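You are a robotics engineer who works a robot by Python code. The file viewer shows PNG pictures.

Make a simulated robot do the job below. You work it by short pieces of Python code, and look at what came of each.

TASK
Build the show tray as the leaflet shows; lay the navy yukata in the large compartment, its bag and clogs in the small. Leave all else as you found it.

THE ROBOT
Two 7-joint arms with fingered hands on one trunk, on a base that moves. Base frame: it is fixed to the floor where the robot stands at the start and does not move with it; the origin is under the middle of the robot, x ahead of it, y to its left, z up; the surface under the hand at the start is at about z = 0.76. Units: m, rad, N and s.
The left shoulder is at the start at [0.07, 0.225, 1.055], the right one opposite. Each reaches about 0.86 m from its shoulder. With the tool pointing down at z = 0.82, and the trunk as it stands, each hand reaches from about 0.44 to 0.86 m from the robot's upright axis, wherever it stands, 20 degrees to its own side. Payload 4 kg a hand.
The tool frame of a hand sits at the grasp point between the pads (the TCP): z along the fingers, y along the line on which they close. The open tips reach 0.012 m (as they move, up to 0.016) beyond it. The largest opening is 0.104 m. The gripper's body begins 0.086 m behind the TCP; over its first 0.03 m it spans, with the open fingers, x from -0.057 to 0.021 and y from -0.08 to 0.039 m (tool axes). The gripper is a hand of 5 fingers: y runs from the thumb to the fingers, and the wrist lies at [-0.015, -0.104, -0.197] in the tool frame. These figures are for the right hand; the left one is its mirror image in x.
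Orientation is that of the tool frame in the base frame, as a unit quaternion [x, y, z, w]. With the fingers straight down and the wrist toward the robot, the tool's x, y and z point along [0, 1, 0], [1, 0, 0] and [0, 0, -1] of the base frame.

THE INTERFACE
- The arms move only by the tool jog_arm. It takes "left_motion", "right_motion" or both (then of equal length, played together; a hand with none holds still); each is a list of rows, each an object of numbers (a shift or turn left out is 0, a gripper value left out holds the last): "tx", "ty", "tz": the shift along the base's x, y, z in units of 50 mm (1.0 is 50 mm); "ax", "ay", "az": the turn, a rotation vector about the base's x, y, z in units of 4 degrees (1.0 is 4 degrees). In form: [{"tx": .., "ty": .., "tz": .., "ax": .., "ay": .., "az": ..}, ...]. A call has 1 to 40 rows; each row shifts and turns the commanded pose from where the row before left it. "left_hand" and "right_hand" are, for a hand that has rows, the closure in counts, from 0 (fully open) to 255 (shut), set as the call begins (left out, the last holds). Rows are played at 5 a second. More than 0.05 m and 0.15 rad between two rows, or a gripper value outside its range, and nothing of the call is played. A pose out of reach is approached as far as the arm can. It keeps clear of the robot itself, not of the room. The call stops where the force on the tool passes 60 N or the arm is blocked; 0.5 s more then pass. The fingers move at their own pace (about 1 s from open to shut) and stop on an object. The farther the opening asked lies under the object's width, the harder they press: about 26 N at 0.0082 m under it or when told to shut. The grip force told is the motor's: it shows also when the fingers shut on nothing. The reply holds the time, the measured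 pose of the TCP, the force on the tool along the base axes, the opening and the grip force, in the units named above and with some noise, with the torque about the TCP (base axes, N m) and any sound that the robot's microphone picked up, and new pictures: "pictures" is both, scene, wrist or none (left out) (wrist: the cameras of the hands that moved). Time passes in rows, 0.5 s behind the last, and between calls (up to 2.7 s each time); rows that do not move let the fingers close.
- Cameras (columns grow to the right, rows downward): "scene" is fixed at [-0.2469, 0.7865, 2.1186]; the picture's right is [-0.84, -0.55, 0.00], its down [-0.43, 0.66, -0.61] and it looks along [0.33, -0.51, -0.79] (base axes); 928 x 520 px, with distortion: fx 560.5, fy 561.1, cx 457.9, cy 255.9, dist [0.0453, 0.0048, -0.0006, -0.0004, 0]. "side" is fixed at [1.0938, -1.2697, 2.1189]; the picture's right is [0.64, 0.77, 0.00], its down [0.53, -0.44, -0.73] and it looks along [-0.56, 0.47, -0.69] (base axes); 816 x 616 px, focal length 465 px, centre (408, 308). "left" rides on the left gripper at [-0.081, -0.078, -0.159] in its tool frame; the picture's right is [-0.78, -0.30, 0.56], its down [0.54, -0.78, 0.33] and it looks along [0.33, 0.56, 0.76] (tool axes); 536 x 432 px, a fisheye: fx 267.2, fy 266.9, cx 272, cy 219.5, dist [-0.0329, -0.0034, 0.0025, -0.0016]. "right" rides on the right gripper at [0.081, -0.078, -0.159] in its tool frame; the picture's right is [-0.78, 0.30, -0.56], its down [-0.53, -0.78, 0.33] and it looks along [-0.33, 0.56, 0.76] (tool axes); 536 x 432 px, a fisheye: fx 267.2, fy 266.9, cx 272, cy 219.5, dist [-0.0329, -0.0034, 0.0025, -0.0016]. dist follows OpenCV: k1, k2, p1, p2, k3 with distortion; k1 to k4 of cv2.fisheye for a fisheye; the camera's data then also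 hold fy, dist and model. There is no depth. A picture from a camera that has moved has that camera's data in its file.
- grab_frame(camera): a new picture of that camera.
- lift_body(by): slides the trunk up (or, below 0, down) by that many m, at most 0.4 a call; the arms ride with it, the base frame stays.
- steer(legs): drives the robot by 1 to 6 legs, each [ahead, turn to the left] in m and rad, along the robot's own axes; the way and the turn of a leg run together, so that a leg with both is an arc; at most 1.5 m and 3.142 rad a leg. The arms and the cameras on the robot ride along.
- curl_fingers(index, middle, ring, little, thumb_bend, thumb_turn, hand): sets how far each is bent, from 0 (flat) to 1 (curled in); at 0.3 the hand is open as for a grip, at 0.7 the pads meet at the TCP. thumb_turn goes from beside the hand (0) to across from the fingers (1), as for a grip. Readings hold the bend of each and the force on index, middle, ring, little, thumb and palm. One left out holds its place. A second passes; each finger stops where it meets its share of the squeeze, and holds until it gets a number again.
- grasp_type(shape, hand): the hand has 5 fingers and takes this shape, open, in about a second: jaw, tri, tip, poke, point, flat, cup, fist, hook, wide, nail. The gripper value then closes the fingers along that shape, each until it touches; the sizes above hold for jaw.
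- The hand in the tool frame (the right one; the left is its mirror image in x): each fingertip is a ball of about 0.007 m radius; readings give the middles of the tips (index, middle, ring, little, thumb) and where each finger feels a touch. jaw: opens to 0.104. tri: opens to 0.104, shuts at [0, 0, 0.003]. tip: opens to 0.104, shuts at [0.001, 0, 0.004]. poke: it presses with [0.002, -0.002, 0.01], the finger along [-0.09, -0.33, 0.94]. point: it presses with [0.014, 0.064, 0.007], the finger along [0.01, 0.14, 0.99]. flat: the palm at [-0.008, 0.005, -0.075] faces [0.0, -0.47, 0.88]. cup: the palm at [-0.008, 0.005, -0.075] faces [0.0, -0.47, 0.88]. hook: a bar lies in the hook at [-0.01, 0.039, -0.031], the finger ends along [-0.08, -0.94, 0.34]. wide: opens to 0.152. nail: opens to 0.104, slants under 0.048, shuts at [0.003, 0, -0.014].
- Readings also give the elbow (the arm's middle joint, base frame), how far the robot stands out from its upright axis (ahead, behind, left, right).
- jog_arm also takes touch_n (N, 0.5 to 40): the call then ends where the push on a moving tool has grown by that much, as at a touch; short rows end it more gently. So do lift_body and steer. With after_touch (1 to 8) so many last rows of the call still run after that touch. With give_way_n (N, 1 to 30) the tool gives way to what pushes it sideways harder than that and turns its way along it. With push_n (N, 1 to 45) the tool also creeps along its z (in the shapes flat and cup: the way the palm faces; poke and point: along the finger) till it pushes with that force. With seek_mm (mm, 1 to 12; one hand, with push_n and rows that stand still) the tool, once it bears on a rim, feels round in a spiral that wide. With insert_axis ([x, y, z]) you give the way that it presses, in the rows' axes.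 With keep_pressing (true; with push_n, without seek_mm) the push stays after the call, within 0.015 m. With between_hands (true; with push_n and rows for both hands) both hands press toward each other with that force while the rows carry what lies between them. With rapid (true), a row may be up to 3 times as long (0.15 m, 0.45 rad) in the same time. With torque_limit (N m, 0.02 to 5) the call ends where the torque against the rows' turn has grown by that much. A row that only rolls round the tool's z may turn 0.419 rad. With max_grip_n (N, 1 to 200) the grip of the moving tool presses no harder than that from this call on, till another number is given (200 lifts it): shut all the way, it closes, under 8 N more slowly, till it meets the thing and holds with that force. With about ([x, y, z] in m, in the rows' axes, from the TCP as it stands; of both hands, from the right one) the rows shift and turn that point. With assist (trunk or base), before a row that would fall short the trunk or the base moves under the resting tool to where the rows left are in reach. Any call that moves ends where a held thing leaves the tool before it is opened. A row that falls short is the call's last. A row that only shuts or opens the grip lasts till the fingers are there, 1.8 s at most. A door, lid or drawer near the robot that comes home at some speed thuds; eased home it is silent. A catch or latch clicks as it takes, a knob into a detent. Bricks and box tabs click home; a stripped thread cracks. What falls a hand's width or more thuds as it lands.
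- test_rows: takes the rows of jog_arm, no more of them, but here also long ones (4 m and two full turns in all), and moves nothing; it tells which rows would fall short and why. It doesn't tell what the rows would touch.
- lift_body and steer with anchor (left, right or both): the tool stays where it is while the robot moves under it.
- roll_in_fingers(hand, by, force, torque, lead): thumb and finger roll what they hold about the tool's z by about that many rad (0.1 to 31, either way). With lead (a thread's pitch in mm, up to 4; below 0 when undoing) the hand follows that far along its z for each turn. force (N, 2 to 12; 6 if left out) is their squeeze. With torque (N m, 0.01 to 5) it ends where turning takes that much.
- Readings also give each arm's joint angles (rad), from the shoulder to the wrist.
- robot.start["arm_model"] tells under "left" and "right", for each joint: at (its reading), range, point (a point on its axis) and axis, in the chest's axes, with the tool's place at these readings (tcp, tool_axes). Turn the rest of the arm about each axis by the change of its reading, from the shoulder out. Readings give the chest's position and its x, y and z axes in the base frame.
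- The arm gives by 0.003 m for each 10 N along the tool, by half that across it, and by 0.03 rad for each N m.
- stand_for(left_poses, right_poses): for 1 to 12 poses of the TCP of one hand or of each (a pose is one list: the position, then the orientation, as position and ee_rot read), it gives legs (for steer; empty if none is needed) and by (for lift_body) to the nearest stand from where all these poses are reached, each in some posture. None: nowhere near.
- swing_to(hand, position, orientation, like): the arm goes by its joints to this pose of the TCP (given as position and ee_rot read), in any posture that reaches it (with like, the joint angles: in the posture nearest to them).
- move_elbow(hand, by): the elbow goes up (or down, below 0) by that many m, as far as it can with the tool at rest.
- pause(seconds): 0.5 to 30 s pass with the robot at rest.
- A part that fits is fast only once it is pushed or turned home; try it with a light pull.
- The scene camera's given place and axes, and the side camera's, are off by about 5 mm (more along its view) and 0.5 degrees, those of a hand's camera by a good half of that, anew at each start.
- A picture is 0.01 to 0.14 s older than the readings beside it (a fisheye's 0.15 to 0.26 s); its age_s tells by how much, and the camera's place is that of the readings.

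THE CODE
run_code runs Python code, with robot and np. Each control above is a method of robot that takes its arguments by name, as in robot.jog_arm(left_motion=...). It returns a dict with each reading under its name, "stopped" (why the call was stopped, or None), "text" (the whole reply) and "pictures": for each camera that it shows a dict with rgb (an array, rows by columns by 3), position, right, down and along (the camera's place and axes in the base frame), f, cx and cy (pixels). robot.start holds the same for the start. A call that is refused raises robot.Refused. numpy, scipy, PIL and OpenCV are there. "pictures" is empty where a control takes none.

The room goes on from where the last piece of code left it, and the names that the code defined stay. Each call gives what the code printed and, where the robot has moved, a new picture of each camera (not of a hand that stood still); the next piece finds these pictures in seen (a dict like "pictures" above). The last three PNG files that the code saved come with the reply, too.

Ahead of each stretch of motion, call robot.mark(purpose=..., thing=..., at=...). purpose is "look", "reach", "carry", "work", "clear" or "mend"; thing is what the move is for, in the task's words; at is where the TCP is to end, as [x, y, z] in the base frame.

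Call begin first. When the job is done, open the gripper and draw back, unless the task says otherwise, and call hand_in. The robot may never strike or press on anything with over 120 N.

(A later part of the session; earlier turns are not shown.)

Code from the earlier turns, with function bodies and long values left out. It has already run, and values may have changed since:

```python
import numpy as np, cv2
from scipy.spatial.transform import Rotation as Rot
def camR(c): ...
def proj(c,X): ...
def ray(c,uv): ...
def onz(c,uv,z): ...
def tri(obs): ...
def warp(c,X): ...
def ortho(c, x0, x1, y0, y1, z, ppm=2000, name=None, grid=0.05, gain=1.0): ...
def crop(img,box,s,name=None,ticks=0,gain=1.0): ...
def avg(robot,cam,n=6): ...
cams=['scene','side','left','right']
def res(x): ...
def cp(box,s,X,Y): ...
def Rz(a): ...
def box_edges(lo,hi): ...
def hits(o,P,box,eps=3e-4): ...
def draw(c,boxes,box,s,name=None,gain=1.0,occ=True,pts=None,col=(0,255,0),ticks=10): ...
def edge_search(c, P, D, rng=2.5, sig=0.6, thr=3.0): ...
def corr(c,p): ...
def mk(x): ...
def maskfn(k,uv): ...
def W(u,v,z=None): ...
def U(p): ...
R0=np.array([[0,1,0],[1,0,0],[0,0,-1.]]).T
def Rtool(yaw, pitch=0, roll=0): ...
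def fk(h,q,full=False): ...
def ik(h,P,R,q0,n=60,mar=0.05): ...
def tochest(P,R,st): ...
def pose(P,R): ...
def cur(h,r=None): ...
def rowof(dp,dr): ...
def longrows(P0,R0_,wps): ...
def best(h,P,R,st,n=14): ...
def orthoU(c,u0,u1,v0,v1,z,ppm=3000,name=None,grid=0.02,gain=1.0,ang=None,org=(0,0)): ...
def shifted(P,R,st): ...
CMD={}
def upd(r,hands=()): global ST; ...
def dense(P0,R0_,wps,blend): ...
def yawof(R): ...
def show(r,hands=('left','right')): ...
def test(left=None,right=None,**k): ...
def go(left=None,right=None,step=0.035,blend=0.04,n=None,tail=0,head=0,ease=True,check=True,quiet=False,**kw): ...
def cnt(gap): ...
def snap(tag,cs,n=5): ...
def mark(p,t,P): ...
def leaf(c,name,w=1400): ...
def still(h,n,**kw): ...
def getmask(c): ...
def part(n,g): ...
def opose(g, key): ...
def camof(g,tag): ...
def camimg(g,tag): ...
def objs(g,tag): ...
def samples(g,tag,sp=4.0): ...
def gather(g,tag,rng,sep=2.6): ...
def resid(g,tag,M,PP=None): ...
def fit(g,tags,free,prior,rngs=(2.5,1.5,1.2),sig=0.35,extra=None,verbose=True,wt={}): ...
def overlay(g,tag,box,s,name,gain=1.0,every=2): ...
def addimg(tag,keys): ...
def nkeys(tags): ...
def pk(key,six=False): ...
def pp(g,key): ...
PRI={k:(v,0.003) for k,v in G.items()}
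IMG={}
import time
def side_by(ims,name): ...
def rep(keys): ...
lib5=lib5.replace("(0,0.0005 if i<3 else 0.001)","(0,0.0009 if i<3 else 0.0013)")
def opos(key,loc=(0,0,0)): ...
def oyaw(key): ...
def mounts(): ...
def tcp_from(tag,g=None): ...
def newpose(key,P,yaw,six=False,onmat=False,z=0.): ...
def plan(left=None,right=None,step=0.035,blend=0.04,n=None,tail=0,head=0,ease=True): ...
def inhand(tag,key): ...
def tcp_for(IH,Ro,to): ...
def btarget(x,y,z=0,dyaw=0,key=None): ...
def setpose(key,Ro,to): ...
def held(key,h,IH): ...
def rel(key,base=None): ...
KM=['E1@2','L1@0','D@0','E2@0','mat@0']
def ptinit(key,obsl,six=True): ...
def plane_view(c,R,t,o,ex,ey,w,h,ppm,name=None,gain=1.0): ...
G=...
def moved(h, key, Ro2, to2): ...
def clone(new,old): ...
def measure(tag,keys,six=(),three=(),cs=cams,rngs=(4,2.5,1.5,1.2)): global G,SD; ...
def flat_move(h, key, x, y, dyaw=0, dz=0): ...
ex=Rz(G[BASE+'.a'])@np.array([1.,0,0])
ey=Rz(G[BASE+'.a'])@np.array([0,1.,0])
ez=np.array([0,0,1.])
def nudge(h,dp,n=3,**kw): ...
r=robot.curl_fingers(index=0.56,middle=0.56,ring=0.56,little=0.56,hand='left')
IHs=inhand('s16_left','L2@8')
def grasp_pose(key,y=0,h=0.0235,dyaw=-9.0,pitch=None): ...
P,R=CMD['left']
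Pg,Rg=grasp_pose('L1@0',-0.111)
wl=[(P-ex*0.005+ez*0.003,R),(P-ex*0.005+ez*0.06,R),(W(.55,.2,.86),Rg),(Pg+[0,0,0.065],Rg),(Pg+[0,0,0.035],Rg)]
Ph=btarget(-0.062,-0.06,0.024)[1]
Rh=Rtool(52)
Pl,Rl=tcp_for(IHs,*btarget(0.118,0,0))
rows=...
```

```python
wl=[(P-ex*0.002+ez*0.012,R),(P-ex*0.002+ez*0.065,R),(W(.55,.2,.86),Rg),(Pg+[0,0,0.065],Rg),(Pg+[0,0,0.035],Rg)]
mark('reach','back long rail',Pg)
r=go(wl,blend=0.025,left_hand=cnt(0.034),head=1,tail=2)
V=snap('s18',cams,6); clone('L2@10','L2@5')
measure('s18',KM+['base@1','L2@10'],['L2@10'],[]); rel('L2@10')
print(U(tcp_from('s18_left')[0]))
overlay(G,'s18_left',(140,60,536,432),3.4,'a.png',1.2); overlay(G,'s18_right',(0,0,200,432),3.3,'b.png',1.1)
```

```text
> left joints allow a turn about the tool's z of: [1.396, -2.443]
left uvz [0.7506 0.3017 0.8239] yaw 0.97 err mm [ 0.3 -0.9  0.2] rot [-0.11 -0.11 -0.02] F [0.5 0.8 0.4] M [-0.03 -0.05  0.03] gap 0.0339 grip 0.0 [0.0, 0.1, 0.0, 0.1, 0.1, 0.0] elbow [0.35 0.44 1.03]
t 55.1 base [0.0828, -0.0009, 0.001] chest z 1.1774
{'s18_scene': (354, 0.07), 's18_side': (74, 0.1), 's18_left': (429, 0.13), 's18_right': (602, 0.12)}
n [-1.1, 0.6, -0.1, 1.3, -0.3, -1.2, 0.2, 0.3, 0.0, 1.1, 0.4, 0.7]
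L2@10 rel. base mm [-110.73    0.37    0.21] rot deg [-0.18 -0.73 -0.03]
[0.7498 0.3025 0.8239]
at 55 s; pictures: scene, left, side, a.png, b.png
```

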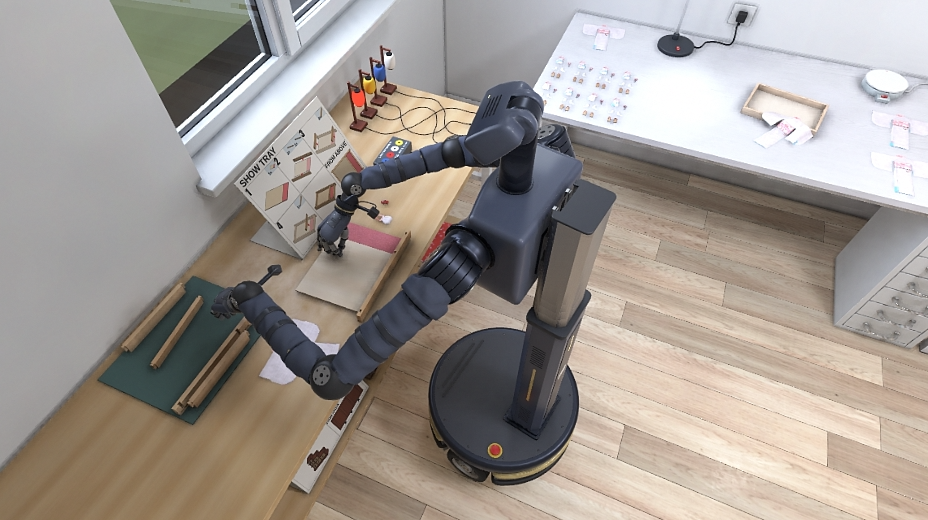

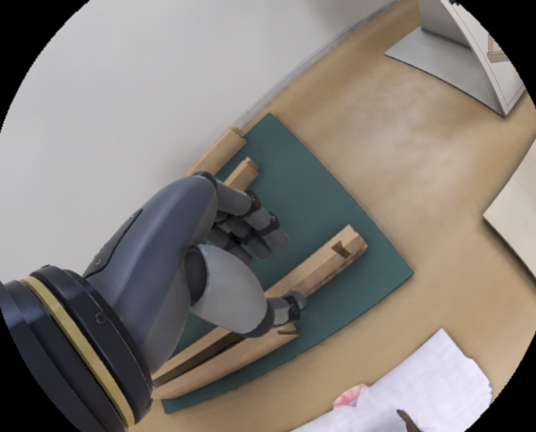

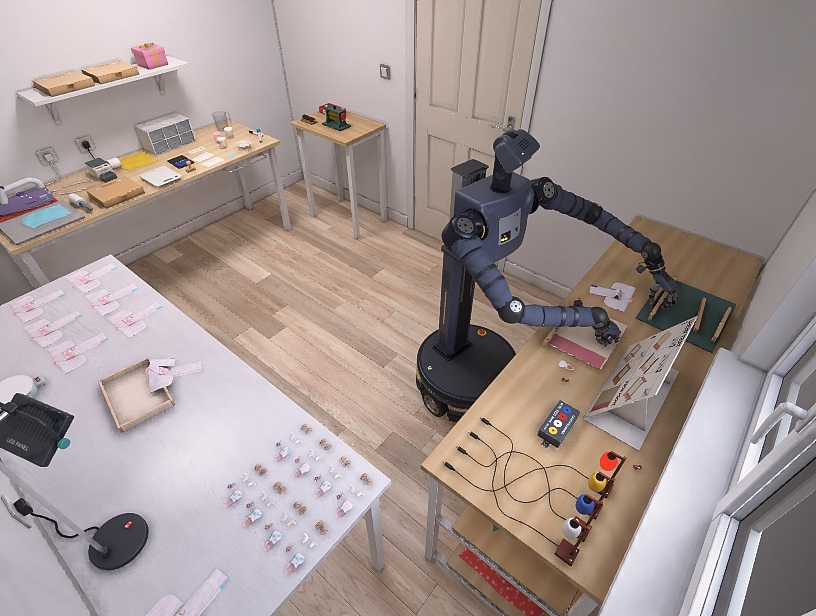

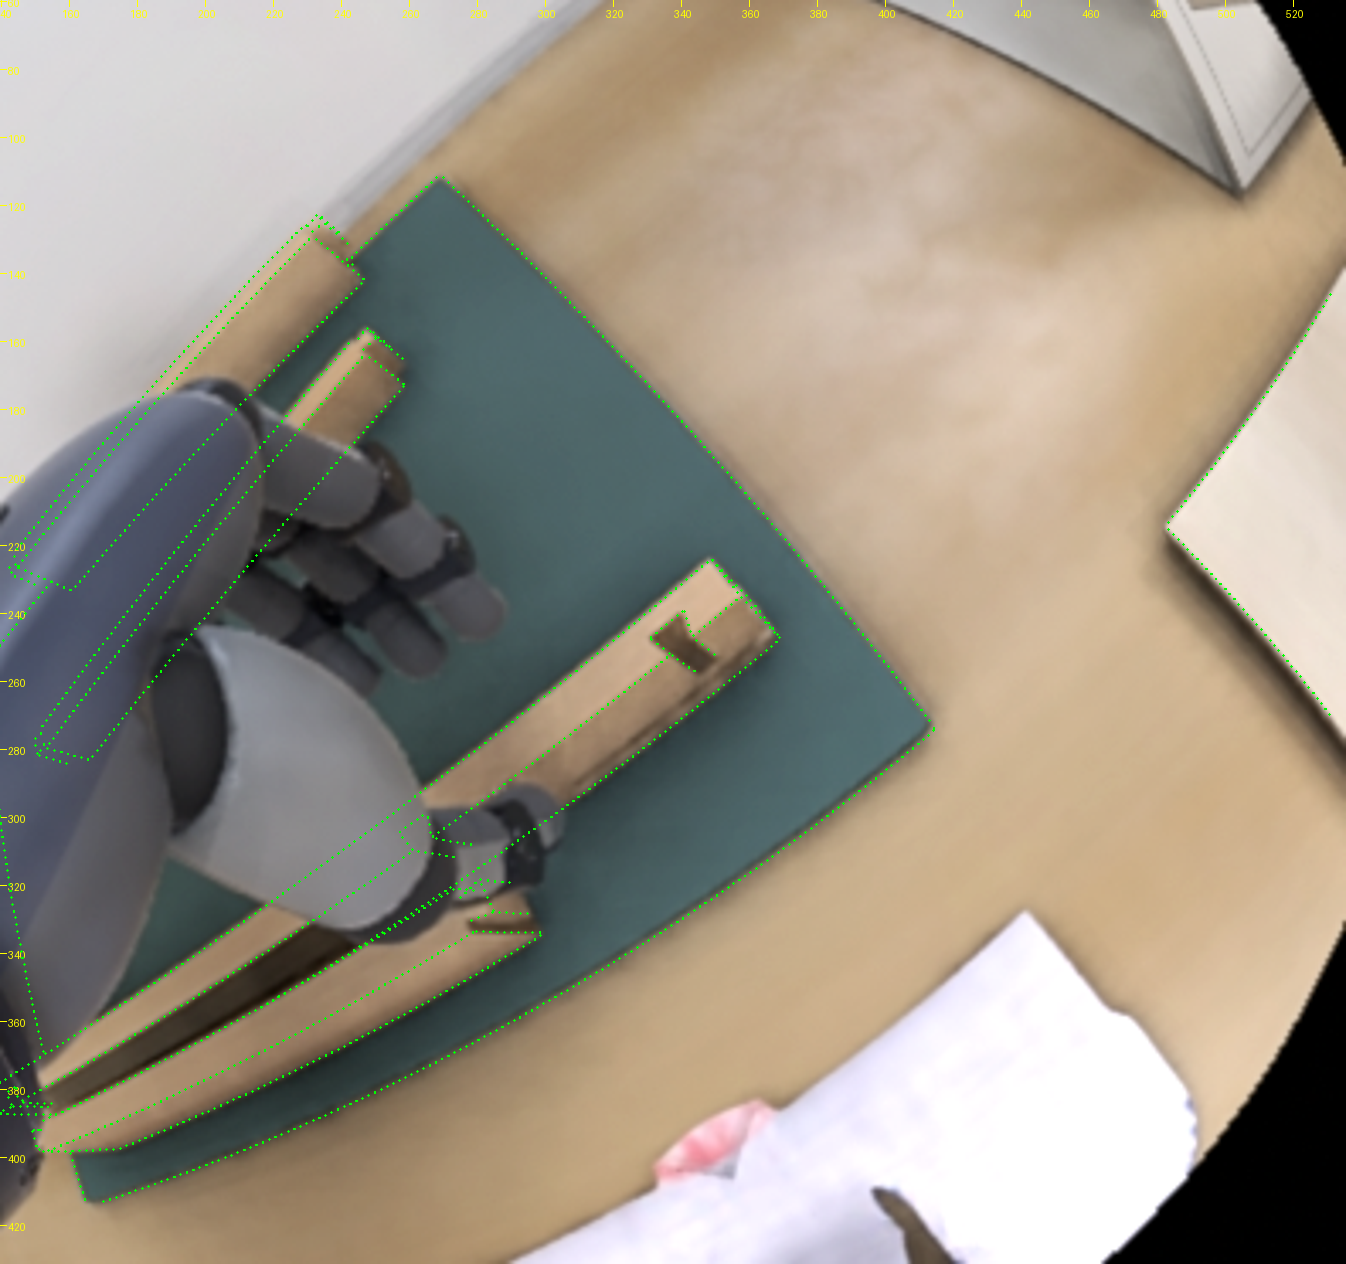

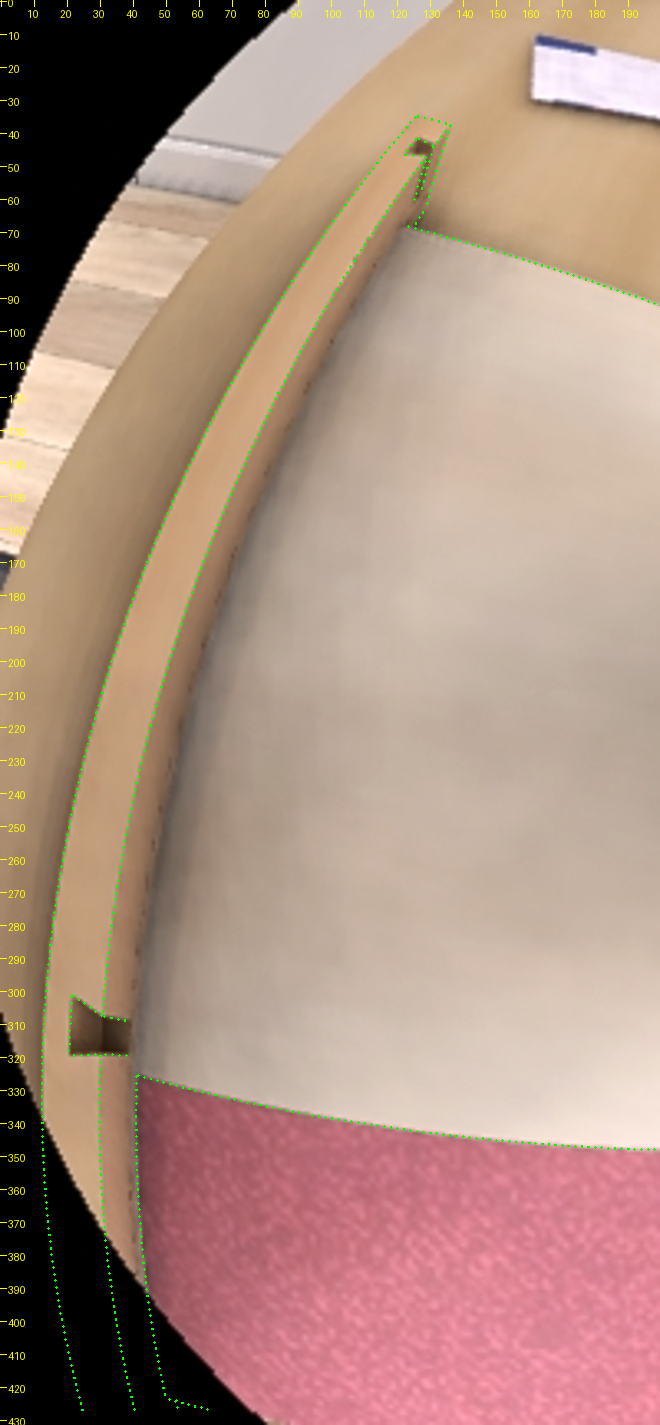

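```python
r=go([(Pg,Rg)],n=4)
r=still('left',5,left_hand=255)
eu=W(1,0,0); ev=W(0,1,0)
mark('work','back long rail',Pg+eu*0.032)
r=go([(Pg+eu*0.032+ez*0.0008,Rz(np.radians(-2))@Rg)],n=5,tail=2); print(r['left_fingertips'])
V=snap('s19',['left','scene','side'],5)
newpose('L1@1',opos('L1@0')+eu*0.03,oyaw('L1@0'),True,True)
KM=['E1@2','D@0','E2@0','mat@0']
measure('s19',KM+['base@1','L2@10','L1@1'],[],['L1@1'],cs=['left','scene','side'],rngs=(8,5,3,1.5)); print(pp(G,'L1@1'))
overlay(G,'s19_left',(100,60,536,432),3.2,'a.png',1.2); overlay(G,'s19_scene',(130,270,300,440),6,'b.png',1.2)
```

```text
> left joints allow a turn about the tool's z of: [1.396, -2.269]
left uvz [0.7522 0.3015 0.7888] yaw 1.05 err mm [ 2.  -1.1  0.1] rot [-0.24  0.08  0.06] F [-0.   1.  -1.3] M [-0.04 -0.03 -0.02] gap 0.0339 grip 0.1 [0.0, 0.1, 0.0, 0.1, 0.0, 0.0] elbow [0.36 0.43 1.01]
t 56.4 base [0.0828, -0.0009, 0.001] chest z 1.1788
  > left joints allow a turn about the tool's z of: [1.396, -2.269]
left uvz [0.7523 0.3016 0.7891] yaw 1.13 err mm [ 2.  -1.   0.4] rot [-0.18 -0.02  0.14] F [ 0.1 -0.2 -0.6] M [0.06 0.01 0.02] gap 0.0035 grip 26.0 [16.9, 6.5, 2.3, 0.0, 25.8, 0.0] elbow [0.35 0.43 1.01]
t 58.8 base [0.0828, -0.0009, 0.001] chest z 1.1788
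  > left joints allow a turn about the tool's z of: [1.047, -2.094]
left uvz [0.783  0.3017 0.7896] yaw -0.66 err mm [ 0.7 -0.9  0.1] rot [-0.01 -0.2   0.36] F [-0.4  0.2  0. ] M [-0.02  0.    0.  ] gap 0.0033 grip 25.5 [15.5, 7.3, 3.5, 0.0, 26.3, 0.0] elbow [0.38 0.41 1.01]
t 60.3 base [0.0828, -0.0009, 0.001] chest z 1.1788
[[-0.0064, 0.0091, 0.0045], [0.0104, 0.0074, 0.004], [0.0268, 0.0037, 0.0009], [0.0421, 0.0038, -0.0122], [-0.0029, -0.0116, 0.0029]]
{'s19_left': (305, 0.16), 's19_scene': (332, 0.12), 's19_side': (65, 0.15)}
n [-0.7, 1.4, -1.4, 1.1, 0.5, 1.9]
L1@1 u 0.7795 v 0.4116 yaw 11.33 z 0.0000 rx 0.00 ry 0.00
at 60 s; pictures: scene, left, side, a.png, b.png
```

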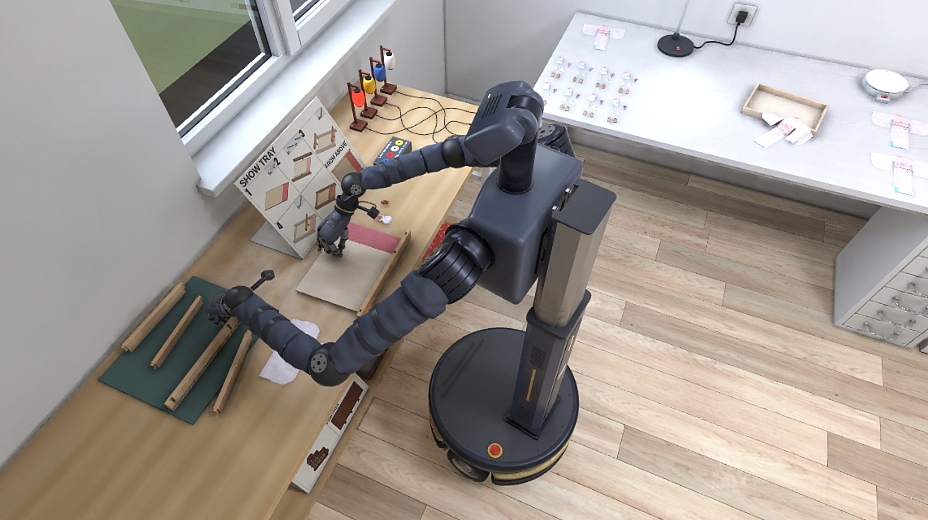

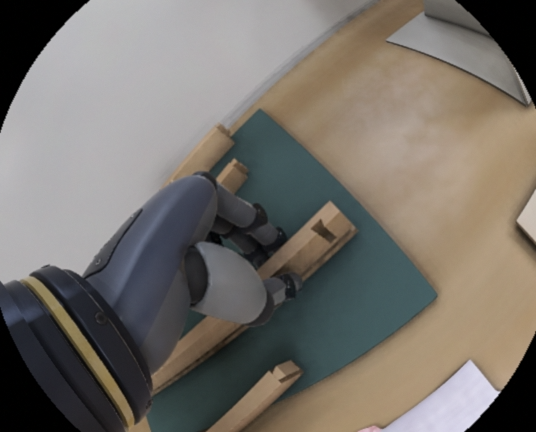

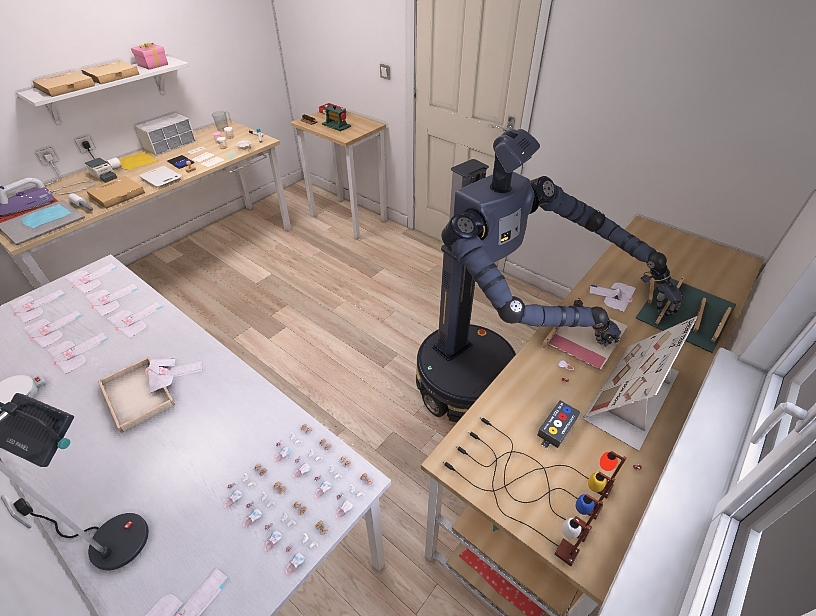

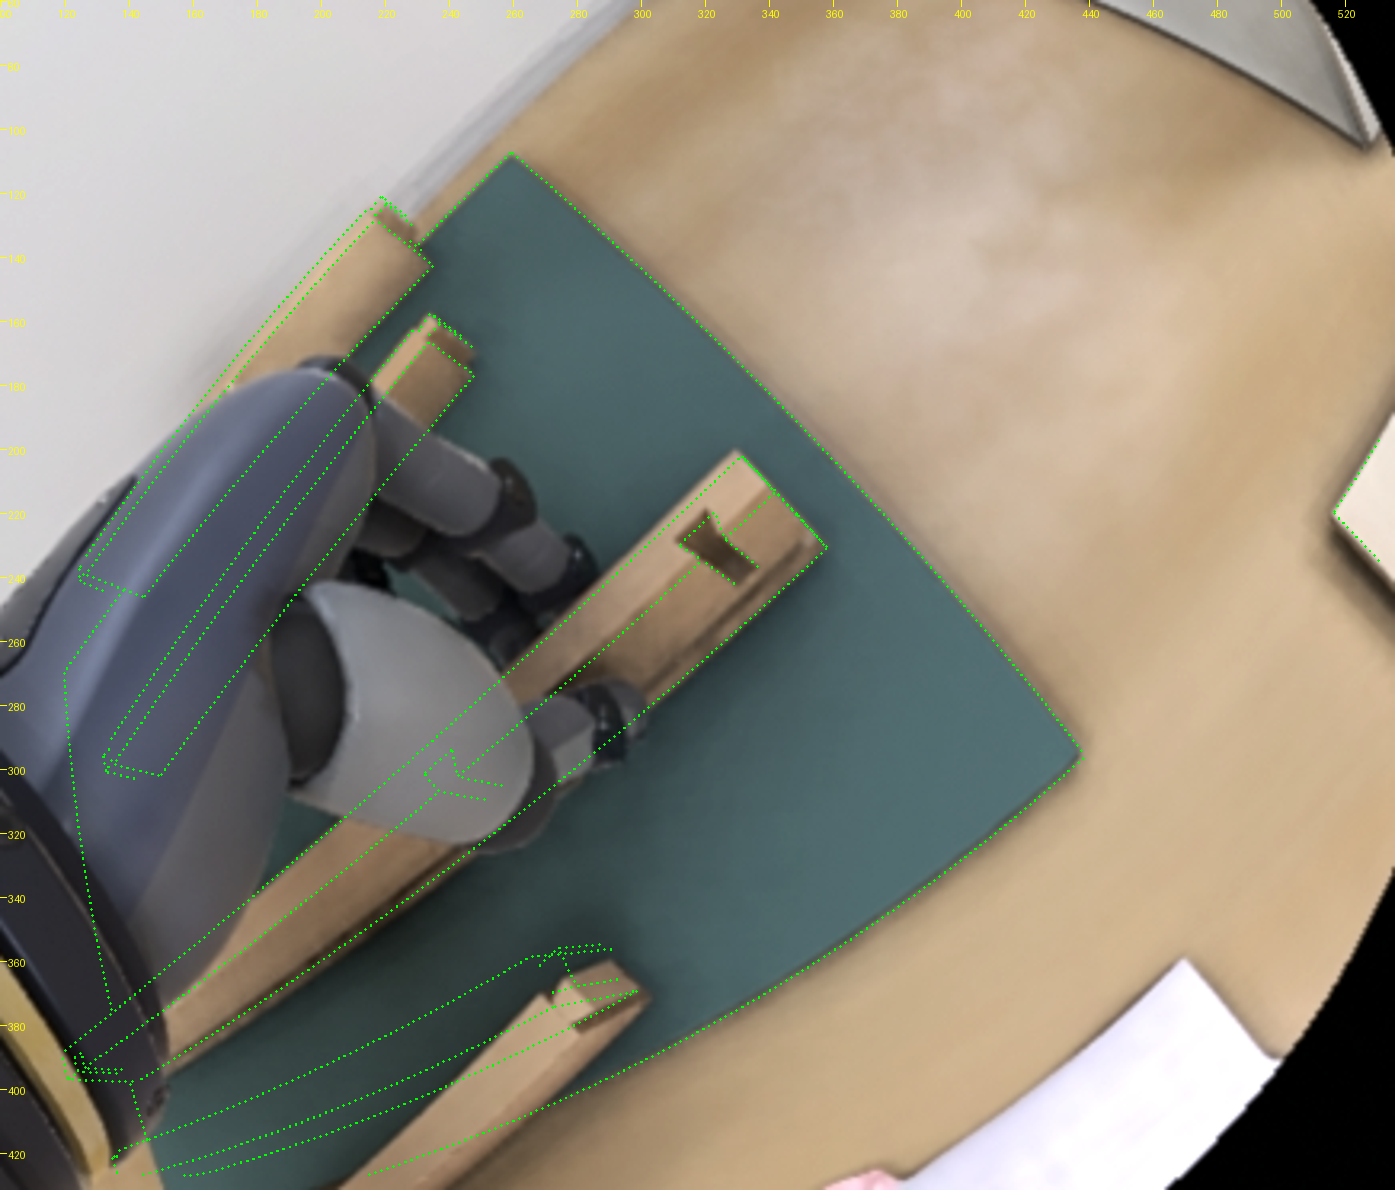

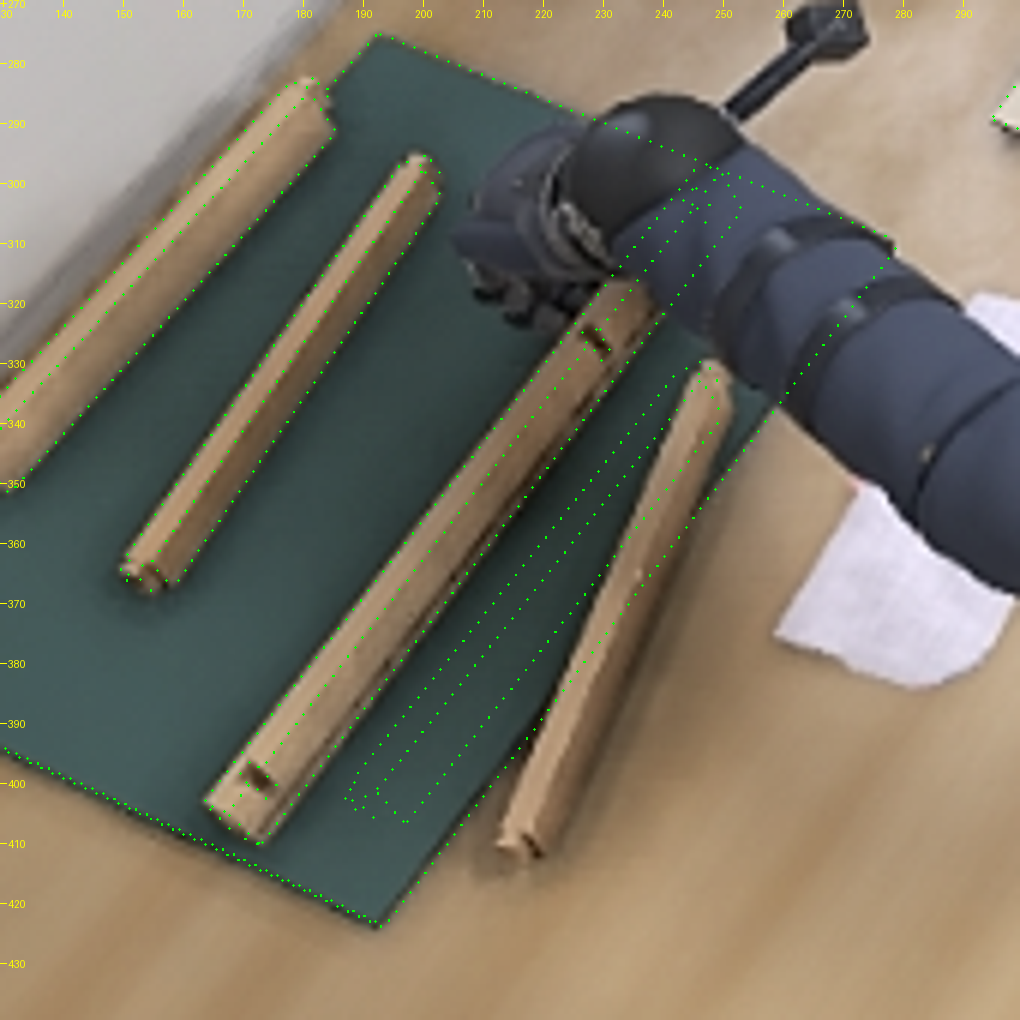

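```python
b2=((130,270),6); b1=((100,60),3.2); Le=G['Le']/2; H=G['H']
newpose('E1@3',W(.70,.44),24,True,False,0.003)
ptinit('E1@3',[('s19_scene',(0,-Le-.0065,H),cp(*b2,712,362)),('s19_scene',(0,Le+.0065,H),cp(*b2,510,848)),('s19_scene',(-.006,Le,0),cp(*b2,543,856)),
  ('s19_left',(.006,-Le,H),cp(*b1,541,995)),('s19_left',(-.006,-Le,H),cp(*b1,577,1036)),('s19_left',(-.006,-Le,0),cp(*b1,653,999)),('s19_left',(.006,-Le,0),cp(*b1,610,960))])
KM=['E1@3','D@0','E2@0','mat@0']
measure('s19',KM+['base@1','L2@10','L1@1'],['L1@1','E1@3'],[],cs=['left','scene','side'],rngs=(3,2,1.5)); print(pp(G,'L1@1'),pp(G,'E1@3'))
overlay(G,'s19_scene',(130,270,300,440),6,'b.png',1.2)
Ro,to=opose(G,'L1@1'); P,R=CMD['left']; Pc=tcp_from('s19_left')[0]
dy=(Ro.T@(Pc-to))[1]; print(Ro.T@(Pc-to))
Pg=P+Ro@np.array([0,-dy+0.002,0]); Pg[2]=P[2]-0.0005
mark('reach','back long rail',Pg)
r=go([(Pg,Rz(np.radians(1.0))@R)],head=2,step=0.03,left_hand=cnt(0.028))
r=still('left',5,left_hand=255); print(r['left_fingertips'])
r=still('left',1)
V=snap('s20',['left','scene'],5); clone('L1@2','L1@1')
measure('s20',KM+['L1@2'],['L1@2'],[],cs=['left','scene'],rngs=(8,5,3,1.5)); print(pp(G,'L1@2'))
overlay(G,'s20_left',(100,60,536,432),3.2,'a.png',1.2)
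```

```text
pt res [ 0.1 -0.2 -0.4 -0.5  0.3  0.6 -0.9 -0.1  0.8  0.1 -1.  -0.8  1.1  0.7]
{'s19_left': (407, 0.1), 's19_scene': (354, 0.11), 's19_side': (71, 0.15)}
n [-0.9, 0.8, -1.6, 3.2, 0.2, -0.8]
L1@1 u 0.7746 v 0.4120 yaw 12.62 z 0.0055 rx 0.99 ry 3.24 E1@3 u 0.6951 v 0.4374 yaw 24.36 z 0.0031 rx -3.96 ry -7.97
[ 0.0021 -0.1092  0.0215]
  > left joints allow a turn about the tool's z of: [0.524, -1.92]
left uvz [0.7781 0.4132 0.7901] yaw -0.33 err mm [ 0.4 -0.5  1.1] rot [-0.21  0.08 -0.32] F [-0.2 -0.6 -0.4] M [-0.01  0.02 -0.04] gap 0.0278 grip 0.0 [0.0, 0.0, 0.0, 0.0, 0.1, 0.0] elbow [0.37 0.43 1.03]
t 63.3 base [0.0828, -0.0009, 0.001] chest z 1.1788
  > left joints allow a turn about the tool's z of: [0.524, -1.92]
left uvz [0.7781 0.4129 0.79  ] yaw -0.33 err mm [ 0.4 -0.8  1. ] rot [-0.21  0.08 -0.32] F [ 0.1 -0.  -0.4] M [-0.06  0.03 -0.02] gap 0.0036 grip 25.7 [16.5, 5.5, 3.5, 0.0, 25.3, 0.1] elbow [0.37 0.43 1.03]
t 65.3 base [0.0828, -0.0009, 0.001] chest z 1.1788
[[-0.009, 0.0088, 0.0043], [0.0111, 0.0064, 0.003], [0.0267, 0.0034, 0.001], [0.0438, 0.005, -0.0122], [-0.0026, -0.0129, 0.0026]]
  > left joints allow a turn about the tool's z of: [0.524, -1.92]
left uvz [0.778  0.413  0.7901] yaw -0.33 err mm [ 0.3 -0.7  1.1] rot [-0.21  0.08 -0.32] F [-0.2  1.   0.5] M [-0.01  0.02  0.07] gap 0.0034 grip 26.0 [17.1, 5.6, 3.2, 0.0, 25.8, 0.1] elbow [0.37 0.43 1.03]
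t 65.6 base [0.0828, -0.0009, 0.001] chest z 1.1788
{'s20_left': (524, 0.18), 's20_scene': (203, 0.12)}
n [-1.3, 1.2, -1.7, 1.4, -4.0, -0.0]
L1@2 u 0.7789 v 0.4091 yaw 10.85 z -0.0013 rx -0.76 ry 1.44
at 66 s; pictures: scene, left, side, b.png, a.png
```

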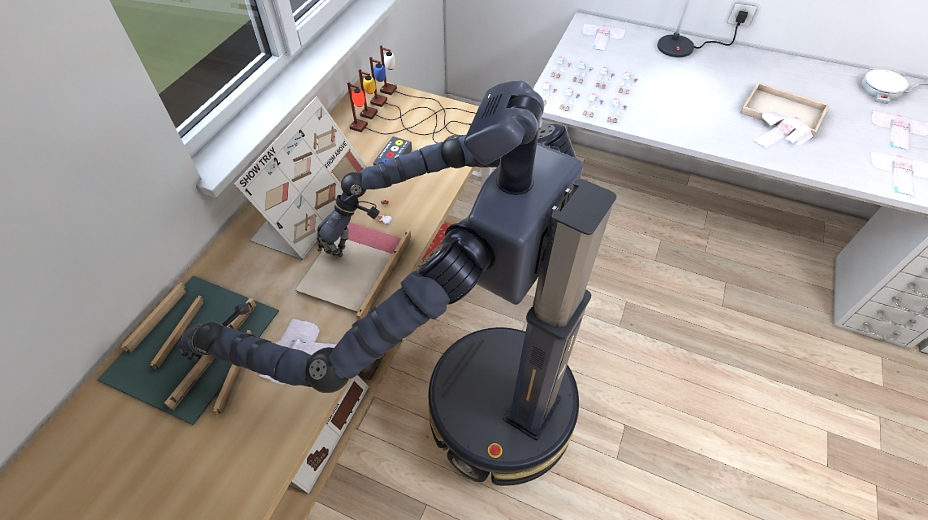

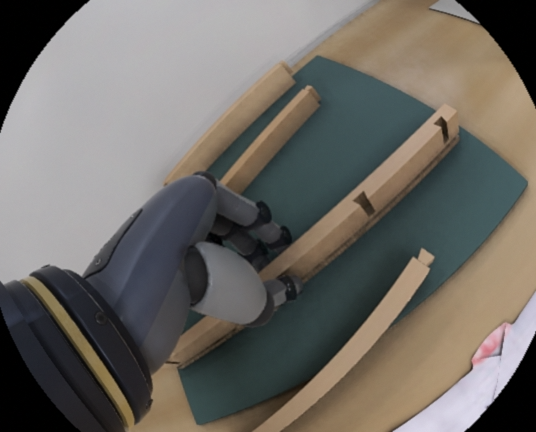

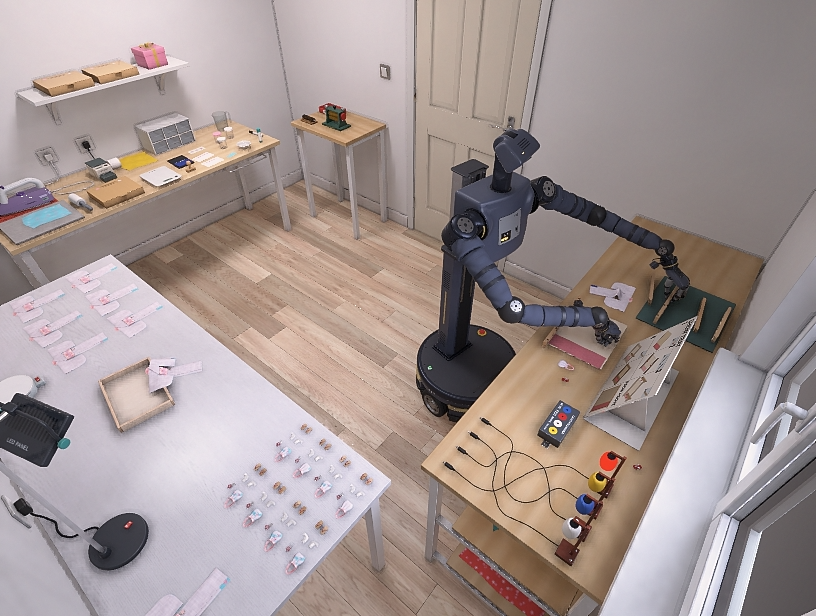

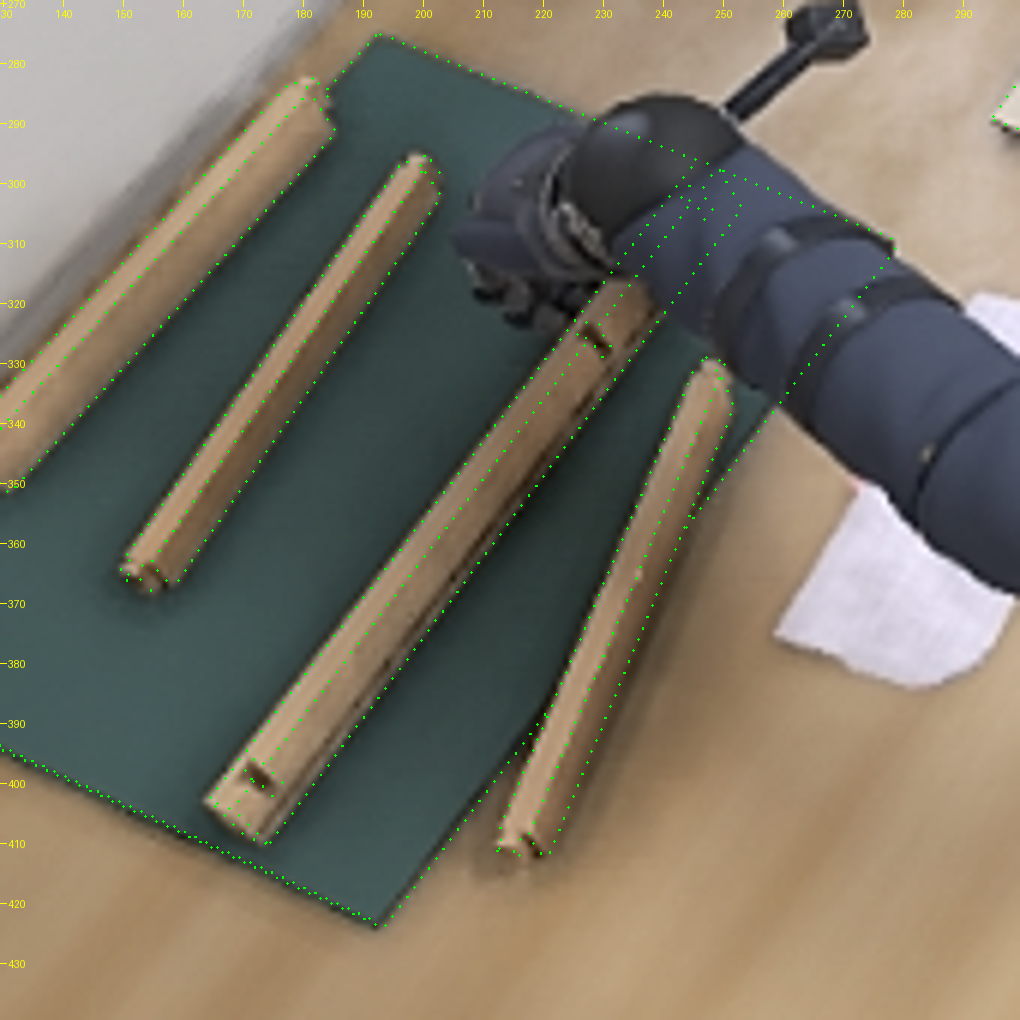

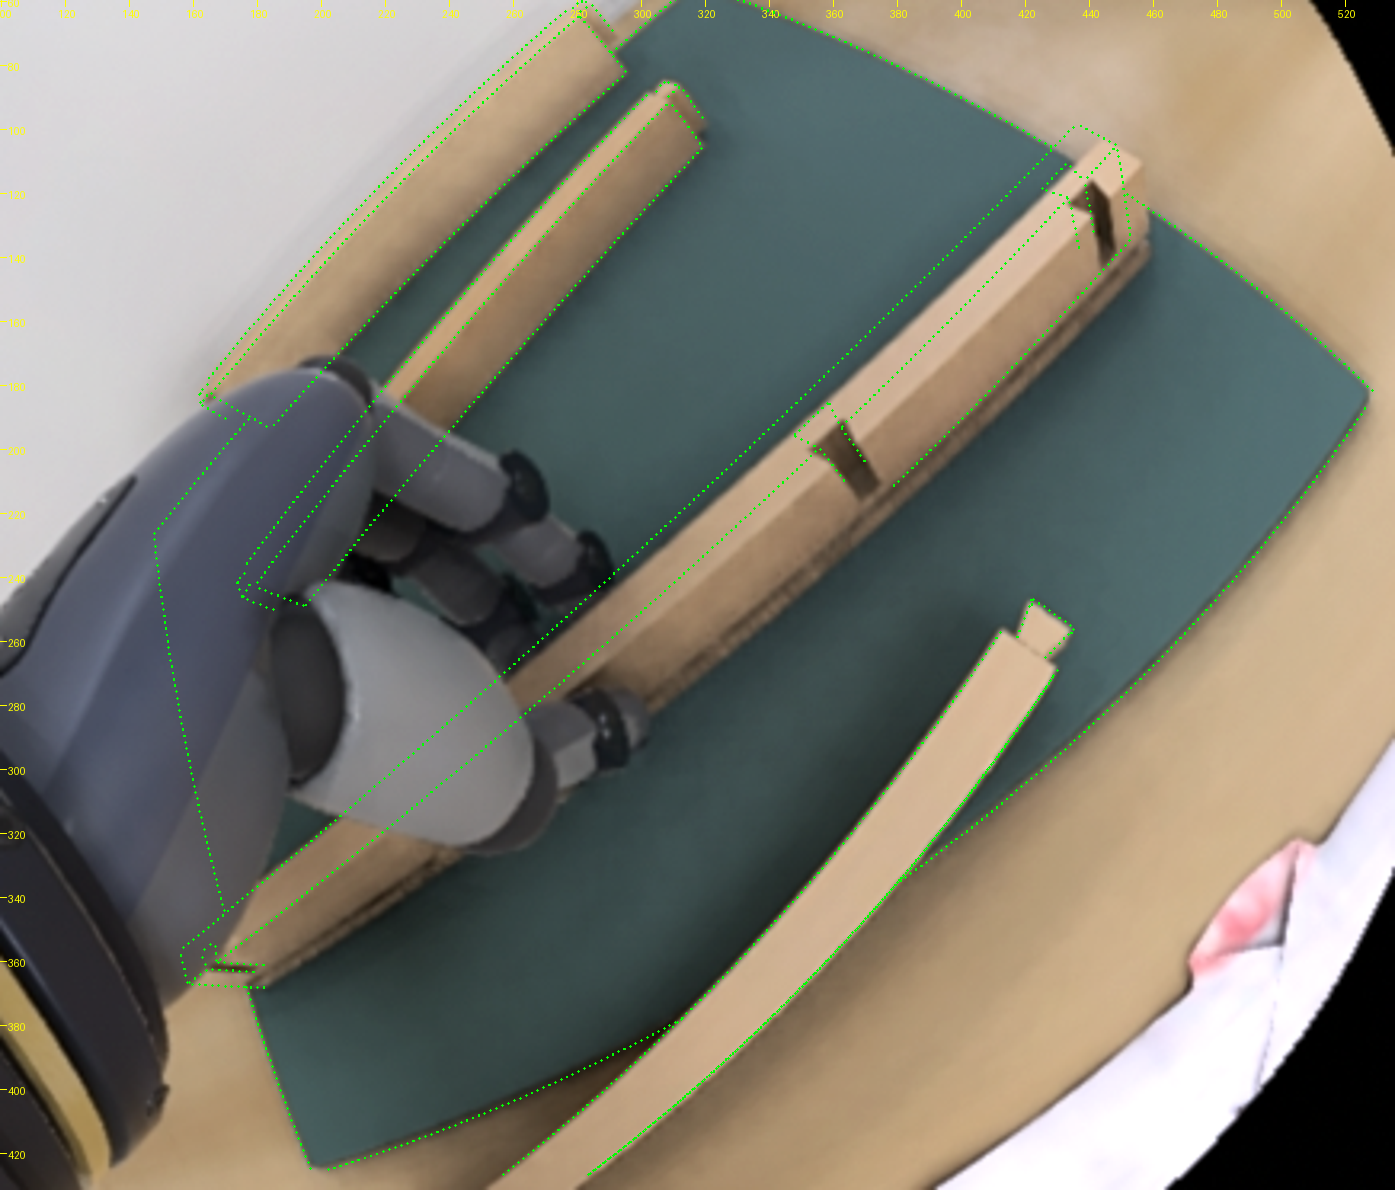

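```python
lib5=lib5.replace("        cuts=[-L]","        E+=[((xi,-L,g['g0']),(xi,L,g['g0'])),((xi,-L,g['g1']),(xi,L,g['g1']))]\n        cuts=[-L]").replace("SHAPE=['th',","SHAPE=['g0','g1','th',")
exec(lib5); G['g0']=0.0056; G['g1']=0.0101; PRI['g0']=(0.0056,0.0005); PRI['g1']=(0.0101,0.0005)
def score(g,tags,key):
    s=0
    for t in tags:
        if key not in IMG[t]: continue
        M=gather(g,t,1.0)
        if M is None: continue
        k=M['S'][:,0]==IMG[t].index(key); r=resid(g,t,M); s+=(M['w']*np.exp(-0.5*(r/0.5)**2))[k].sum()
    return s
def search(tags,key,sig=(.002,.002,1.5,.0015,1.0,2.0),N=16,seed=0):
    global G
    rs=np.random.default_rng(seed); six=key+'.rx' in G; ks=pk(key,six); x0=np.array([G[k] for k in ks])
    sg=np.array(sig)[:len(ks)]*np.array([1,1,np.pi/180,1,np.pi/180,np.pi/180])[:len(ks)]; out=[]
    pri=dict(PRI); pri.update({k:(x,3*s) for k,x,s in zip(ks,x0,sg)})
    for i in range(N):
        g=dict(G); g.update(zip(ks,x0+rs.normal(0,1,len(ks))*sg*(i>0)))
        try: g,_=fit(g,tags,ks,pri,rngs=(5,3,1.5),verbose=False)
        except Exception as e: continue
        out.append((score(g,tags,key),g))
    out.sort(key=lambda t:-t[0]); print('scores',[round(float(s)) for s,g in out]); G=out[0][1]
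t0=time.time()
newpose('L1@2',W(.777,.412),8.8,True,True); G['L1@2.ry']=np.radians(2)
search(['s20_left'],'L1@2',N=10); print(time.time()-t0)
measure('s20',KM+['L1@2'],['L1@2','E1@3'],[],cs=['left','scene'],rngs=(1.5,1.2)); print(pp(G,'L1@2'),pp(G,'E1@3'))
overlay(G,'s20_left',(140,60,500,400),3.8,'a.png',1.2)
IH=inhand('s20_left','L1@2'); Pq,Rq=tcp_for(IH,np.eye(3),np.zeros(3)); print(Pq,np.degrees(Rot.from_matrix(Rq@R0.T).as_rotvec()))
```

```text
scores [298, 298, 252, 252, 233, 124, 86, 68, 56, 24]
7.404968738555908
{'s20_left': (817, 0.08), 's20_scene': (200, 0.07)}
n [-0.3, 1.3, -2.0, 1.7, -0.8, 1.2]
L1@2 u 0.7752 v 0.4093 yaw 9.70 z 0.0002 rx -0.08 ry 0.26 E1@3 u 0.6953 v 0.4388 yaw 24.99 z 0.0065 rx -2.64 ry -11.79
[0.0029 0.0024 0.0246] [ 0.0266 -2.6257 -9.907 ]
at 66 s; pictures: a.png
```

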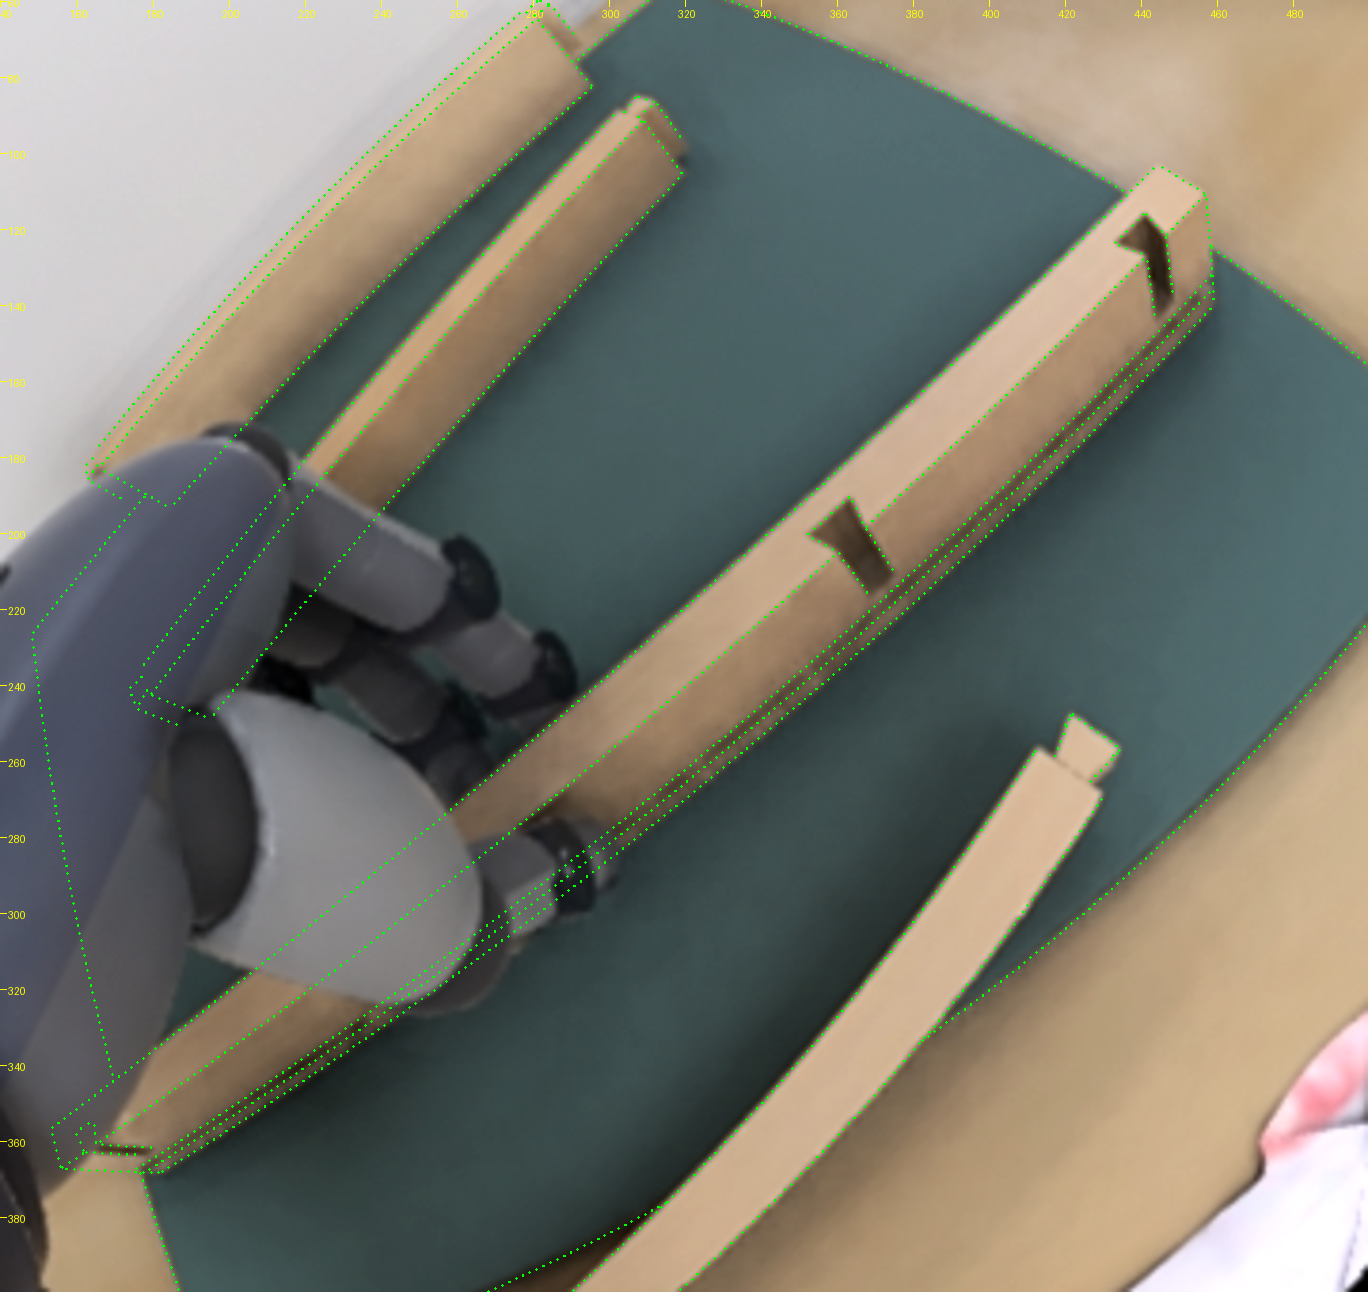

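```python
P0,R0c=CMD['left']; Pt,Rt=moved('left','L1@2',*btarget(0.1205,0,0.016)); print(U(Pt),yawof(Rt))
wl=[(P0+[0,0,0.062],R0c),(W(.70,.22,.85),Rt),(Pt+[0,0,0.035]-ex*0.008,Rt),(Pt,Rt)]
Pr,Rr=CMD['right']; Ph=btarget(-0.062,-0.06,0.046)[1]; Rh=Rtool(52)
wr=[(Pr+ez*0.04,Rr),(Ph+ez*0.015,Rh),(Ph,Rh)]
mark('carry','back long rail',Pt-ez*0.016)
r=go(wl,wr,blend=0.028,tail=3)
V=snap('s21',cams,6)
held('L1@3','left',IH)
tg=['s21_'+k for k in cams]
for t in tg: addimg(t,KM+['base@1','L2@10','L1@3'])
G,SD=fit(G,tg,nkeys(tg),PRI,rngs=(3,2))
search(['s21_left','s21_right'],'L1@3',N=10)
measure('s21',KM+['base@1','L2@10','L1@3'],['L1@3'],[],rngs=(1.5,1.2)); rel('L1@3')
overlay(G,'s21_left',(140,40,536,432),3.3,'a.png',1.1); overlay(G,'s21_right',(60,0,400,400),3.3,'b.png',1.1)
```

```text
[0.7131 0.0151 0.7987] 2.1915026887522395
  > left joints allow a turn about the tool's z of: [2.269, -2.094]
  > right joints allow a turn about the tool's z of: [1.396, -2.443]
left uvz [0.7151 0.0146 0.8001] yaw 1.93 err mm [ 2.  -0.6  1.4] rot [ 0.04  0.19 -0.26] F [-0.6 -0.3 -0.5] M [ 0.   -0.03 -0.01] gap 0.0033 grip 26.3 [14.2, 7.9, 3.3, 0.0, 25.1, 0.1] elbow [0.41 0.29 0.96]
right uvz [ 0.528  -0.0578  0.7918] yaw 51.97 err mm [ -2.2  -3.2 -13.2] rot [-0.1   0.06 -0.03] F [-0.3  0.1 -0.5] M [-0.    0.03  0.  ] gap 0.0 grip 26.6 [0.0, 0.0, 0.1, 0.0, 0.0, 0.0] elbow [ 0.32 -0.42  0.99]
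t 70.4 base [0.0828, -0.0009, 0.001] chest z 1.1761
{'s21_scene': (273, 0.12), 's21_side': (84, 0.14), 's21_left': (354, 0.27), 's21_right': (601, 0.16)}
scores [299, 297, 286, 205, 204, 193, 184, 177, 157, 136]
{'s21_scene': (269, 0.07), 's21_side': (83, 0.09), 's21_left': (449, 0.09), 's21_right': (582, 0.19)}
n [0.4, -0.2, 1.7, -0.4, -0.3, -0.2, -0.7, -0.1, 0.2, 1.4, -1.7, -0.2]
L1@3 rel. base mm [122.78   4.52  17.7 ] rot deg [-0.05 -1.01  0.99]
at 70 s; pictures: scene, right, left, side, a.png, b.png
```

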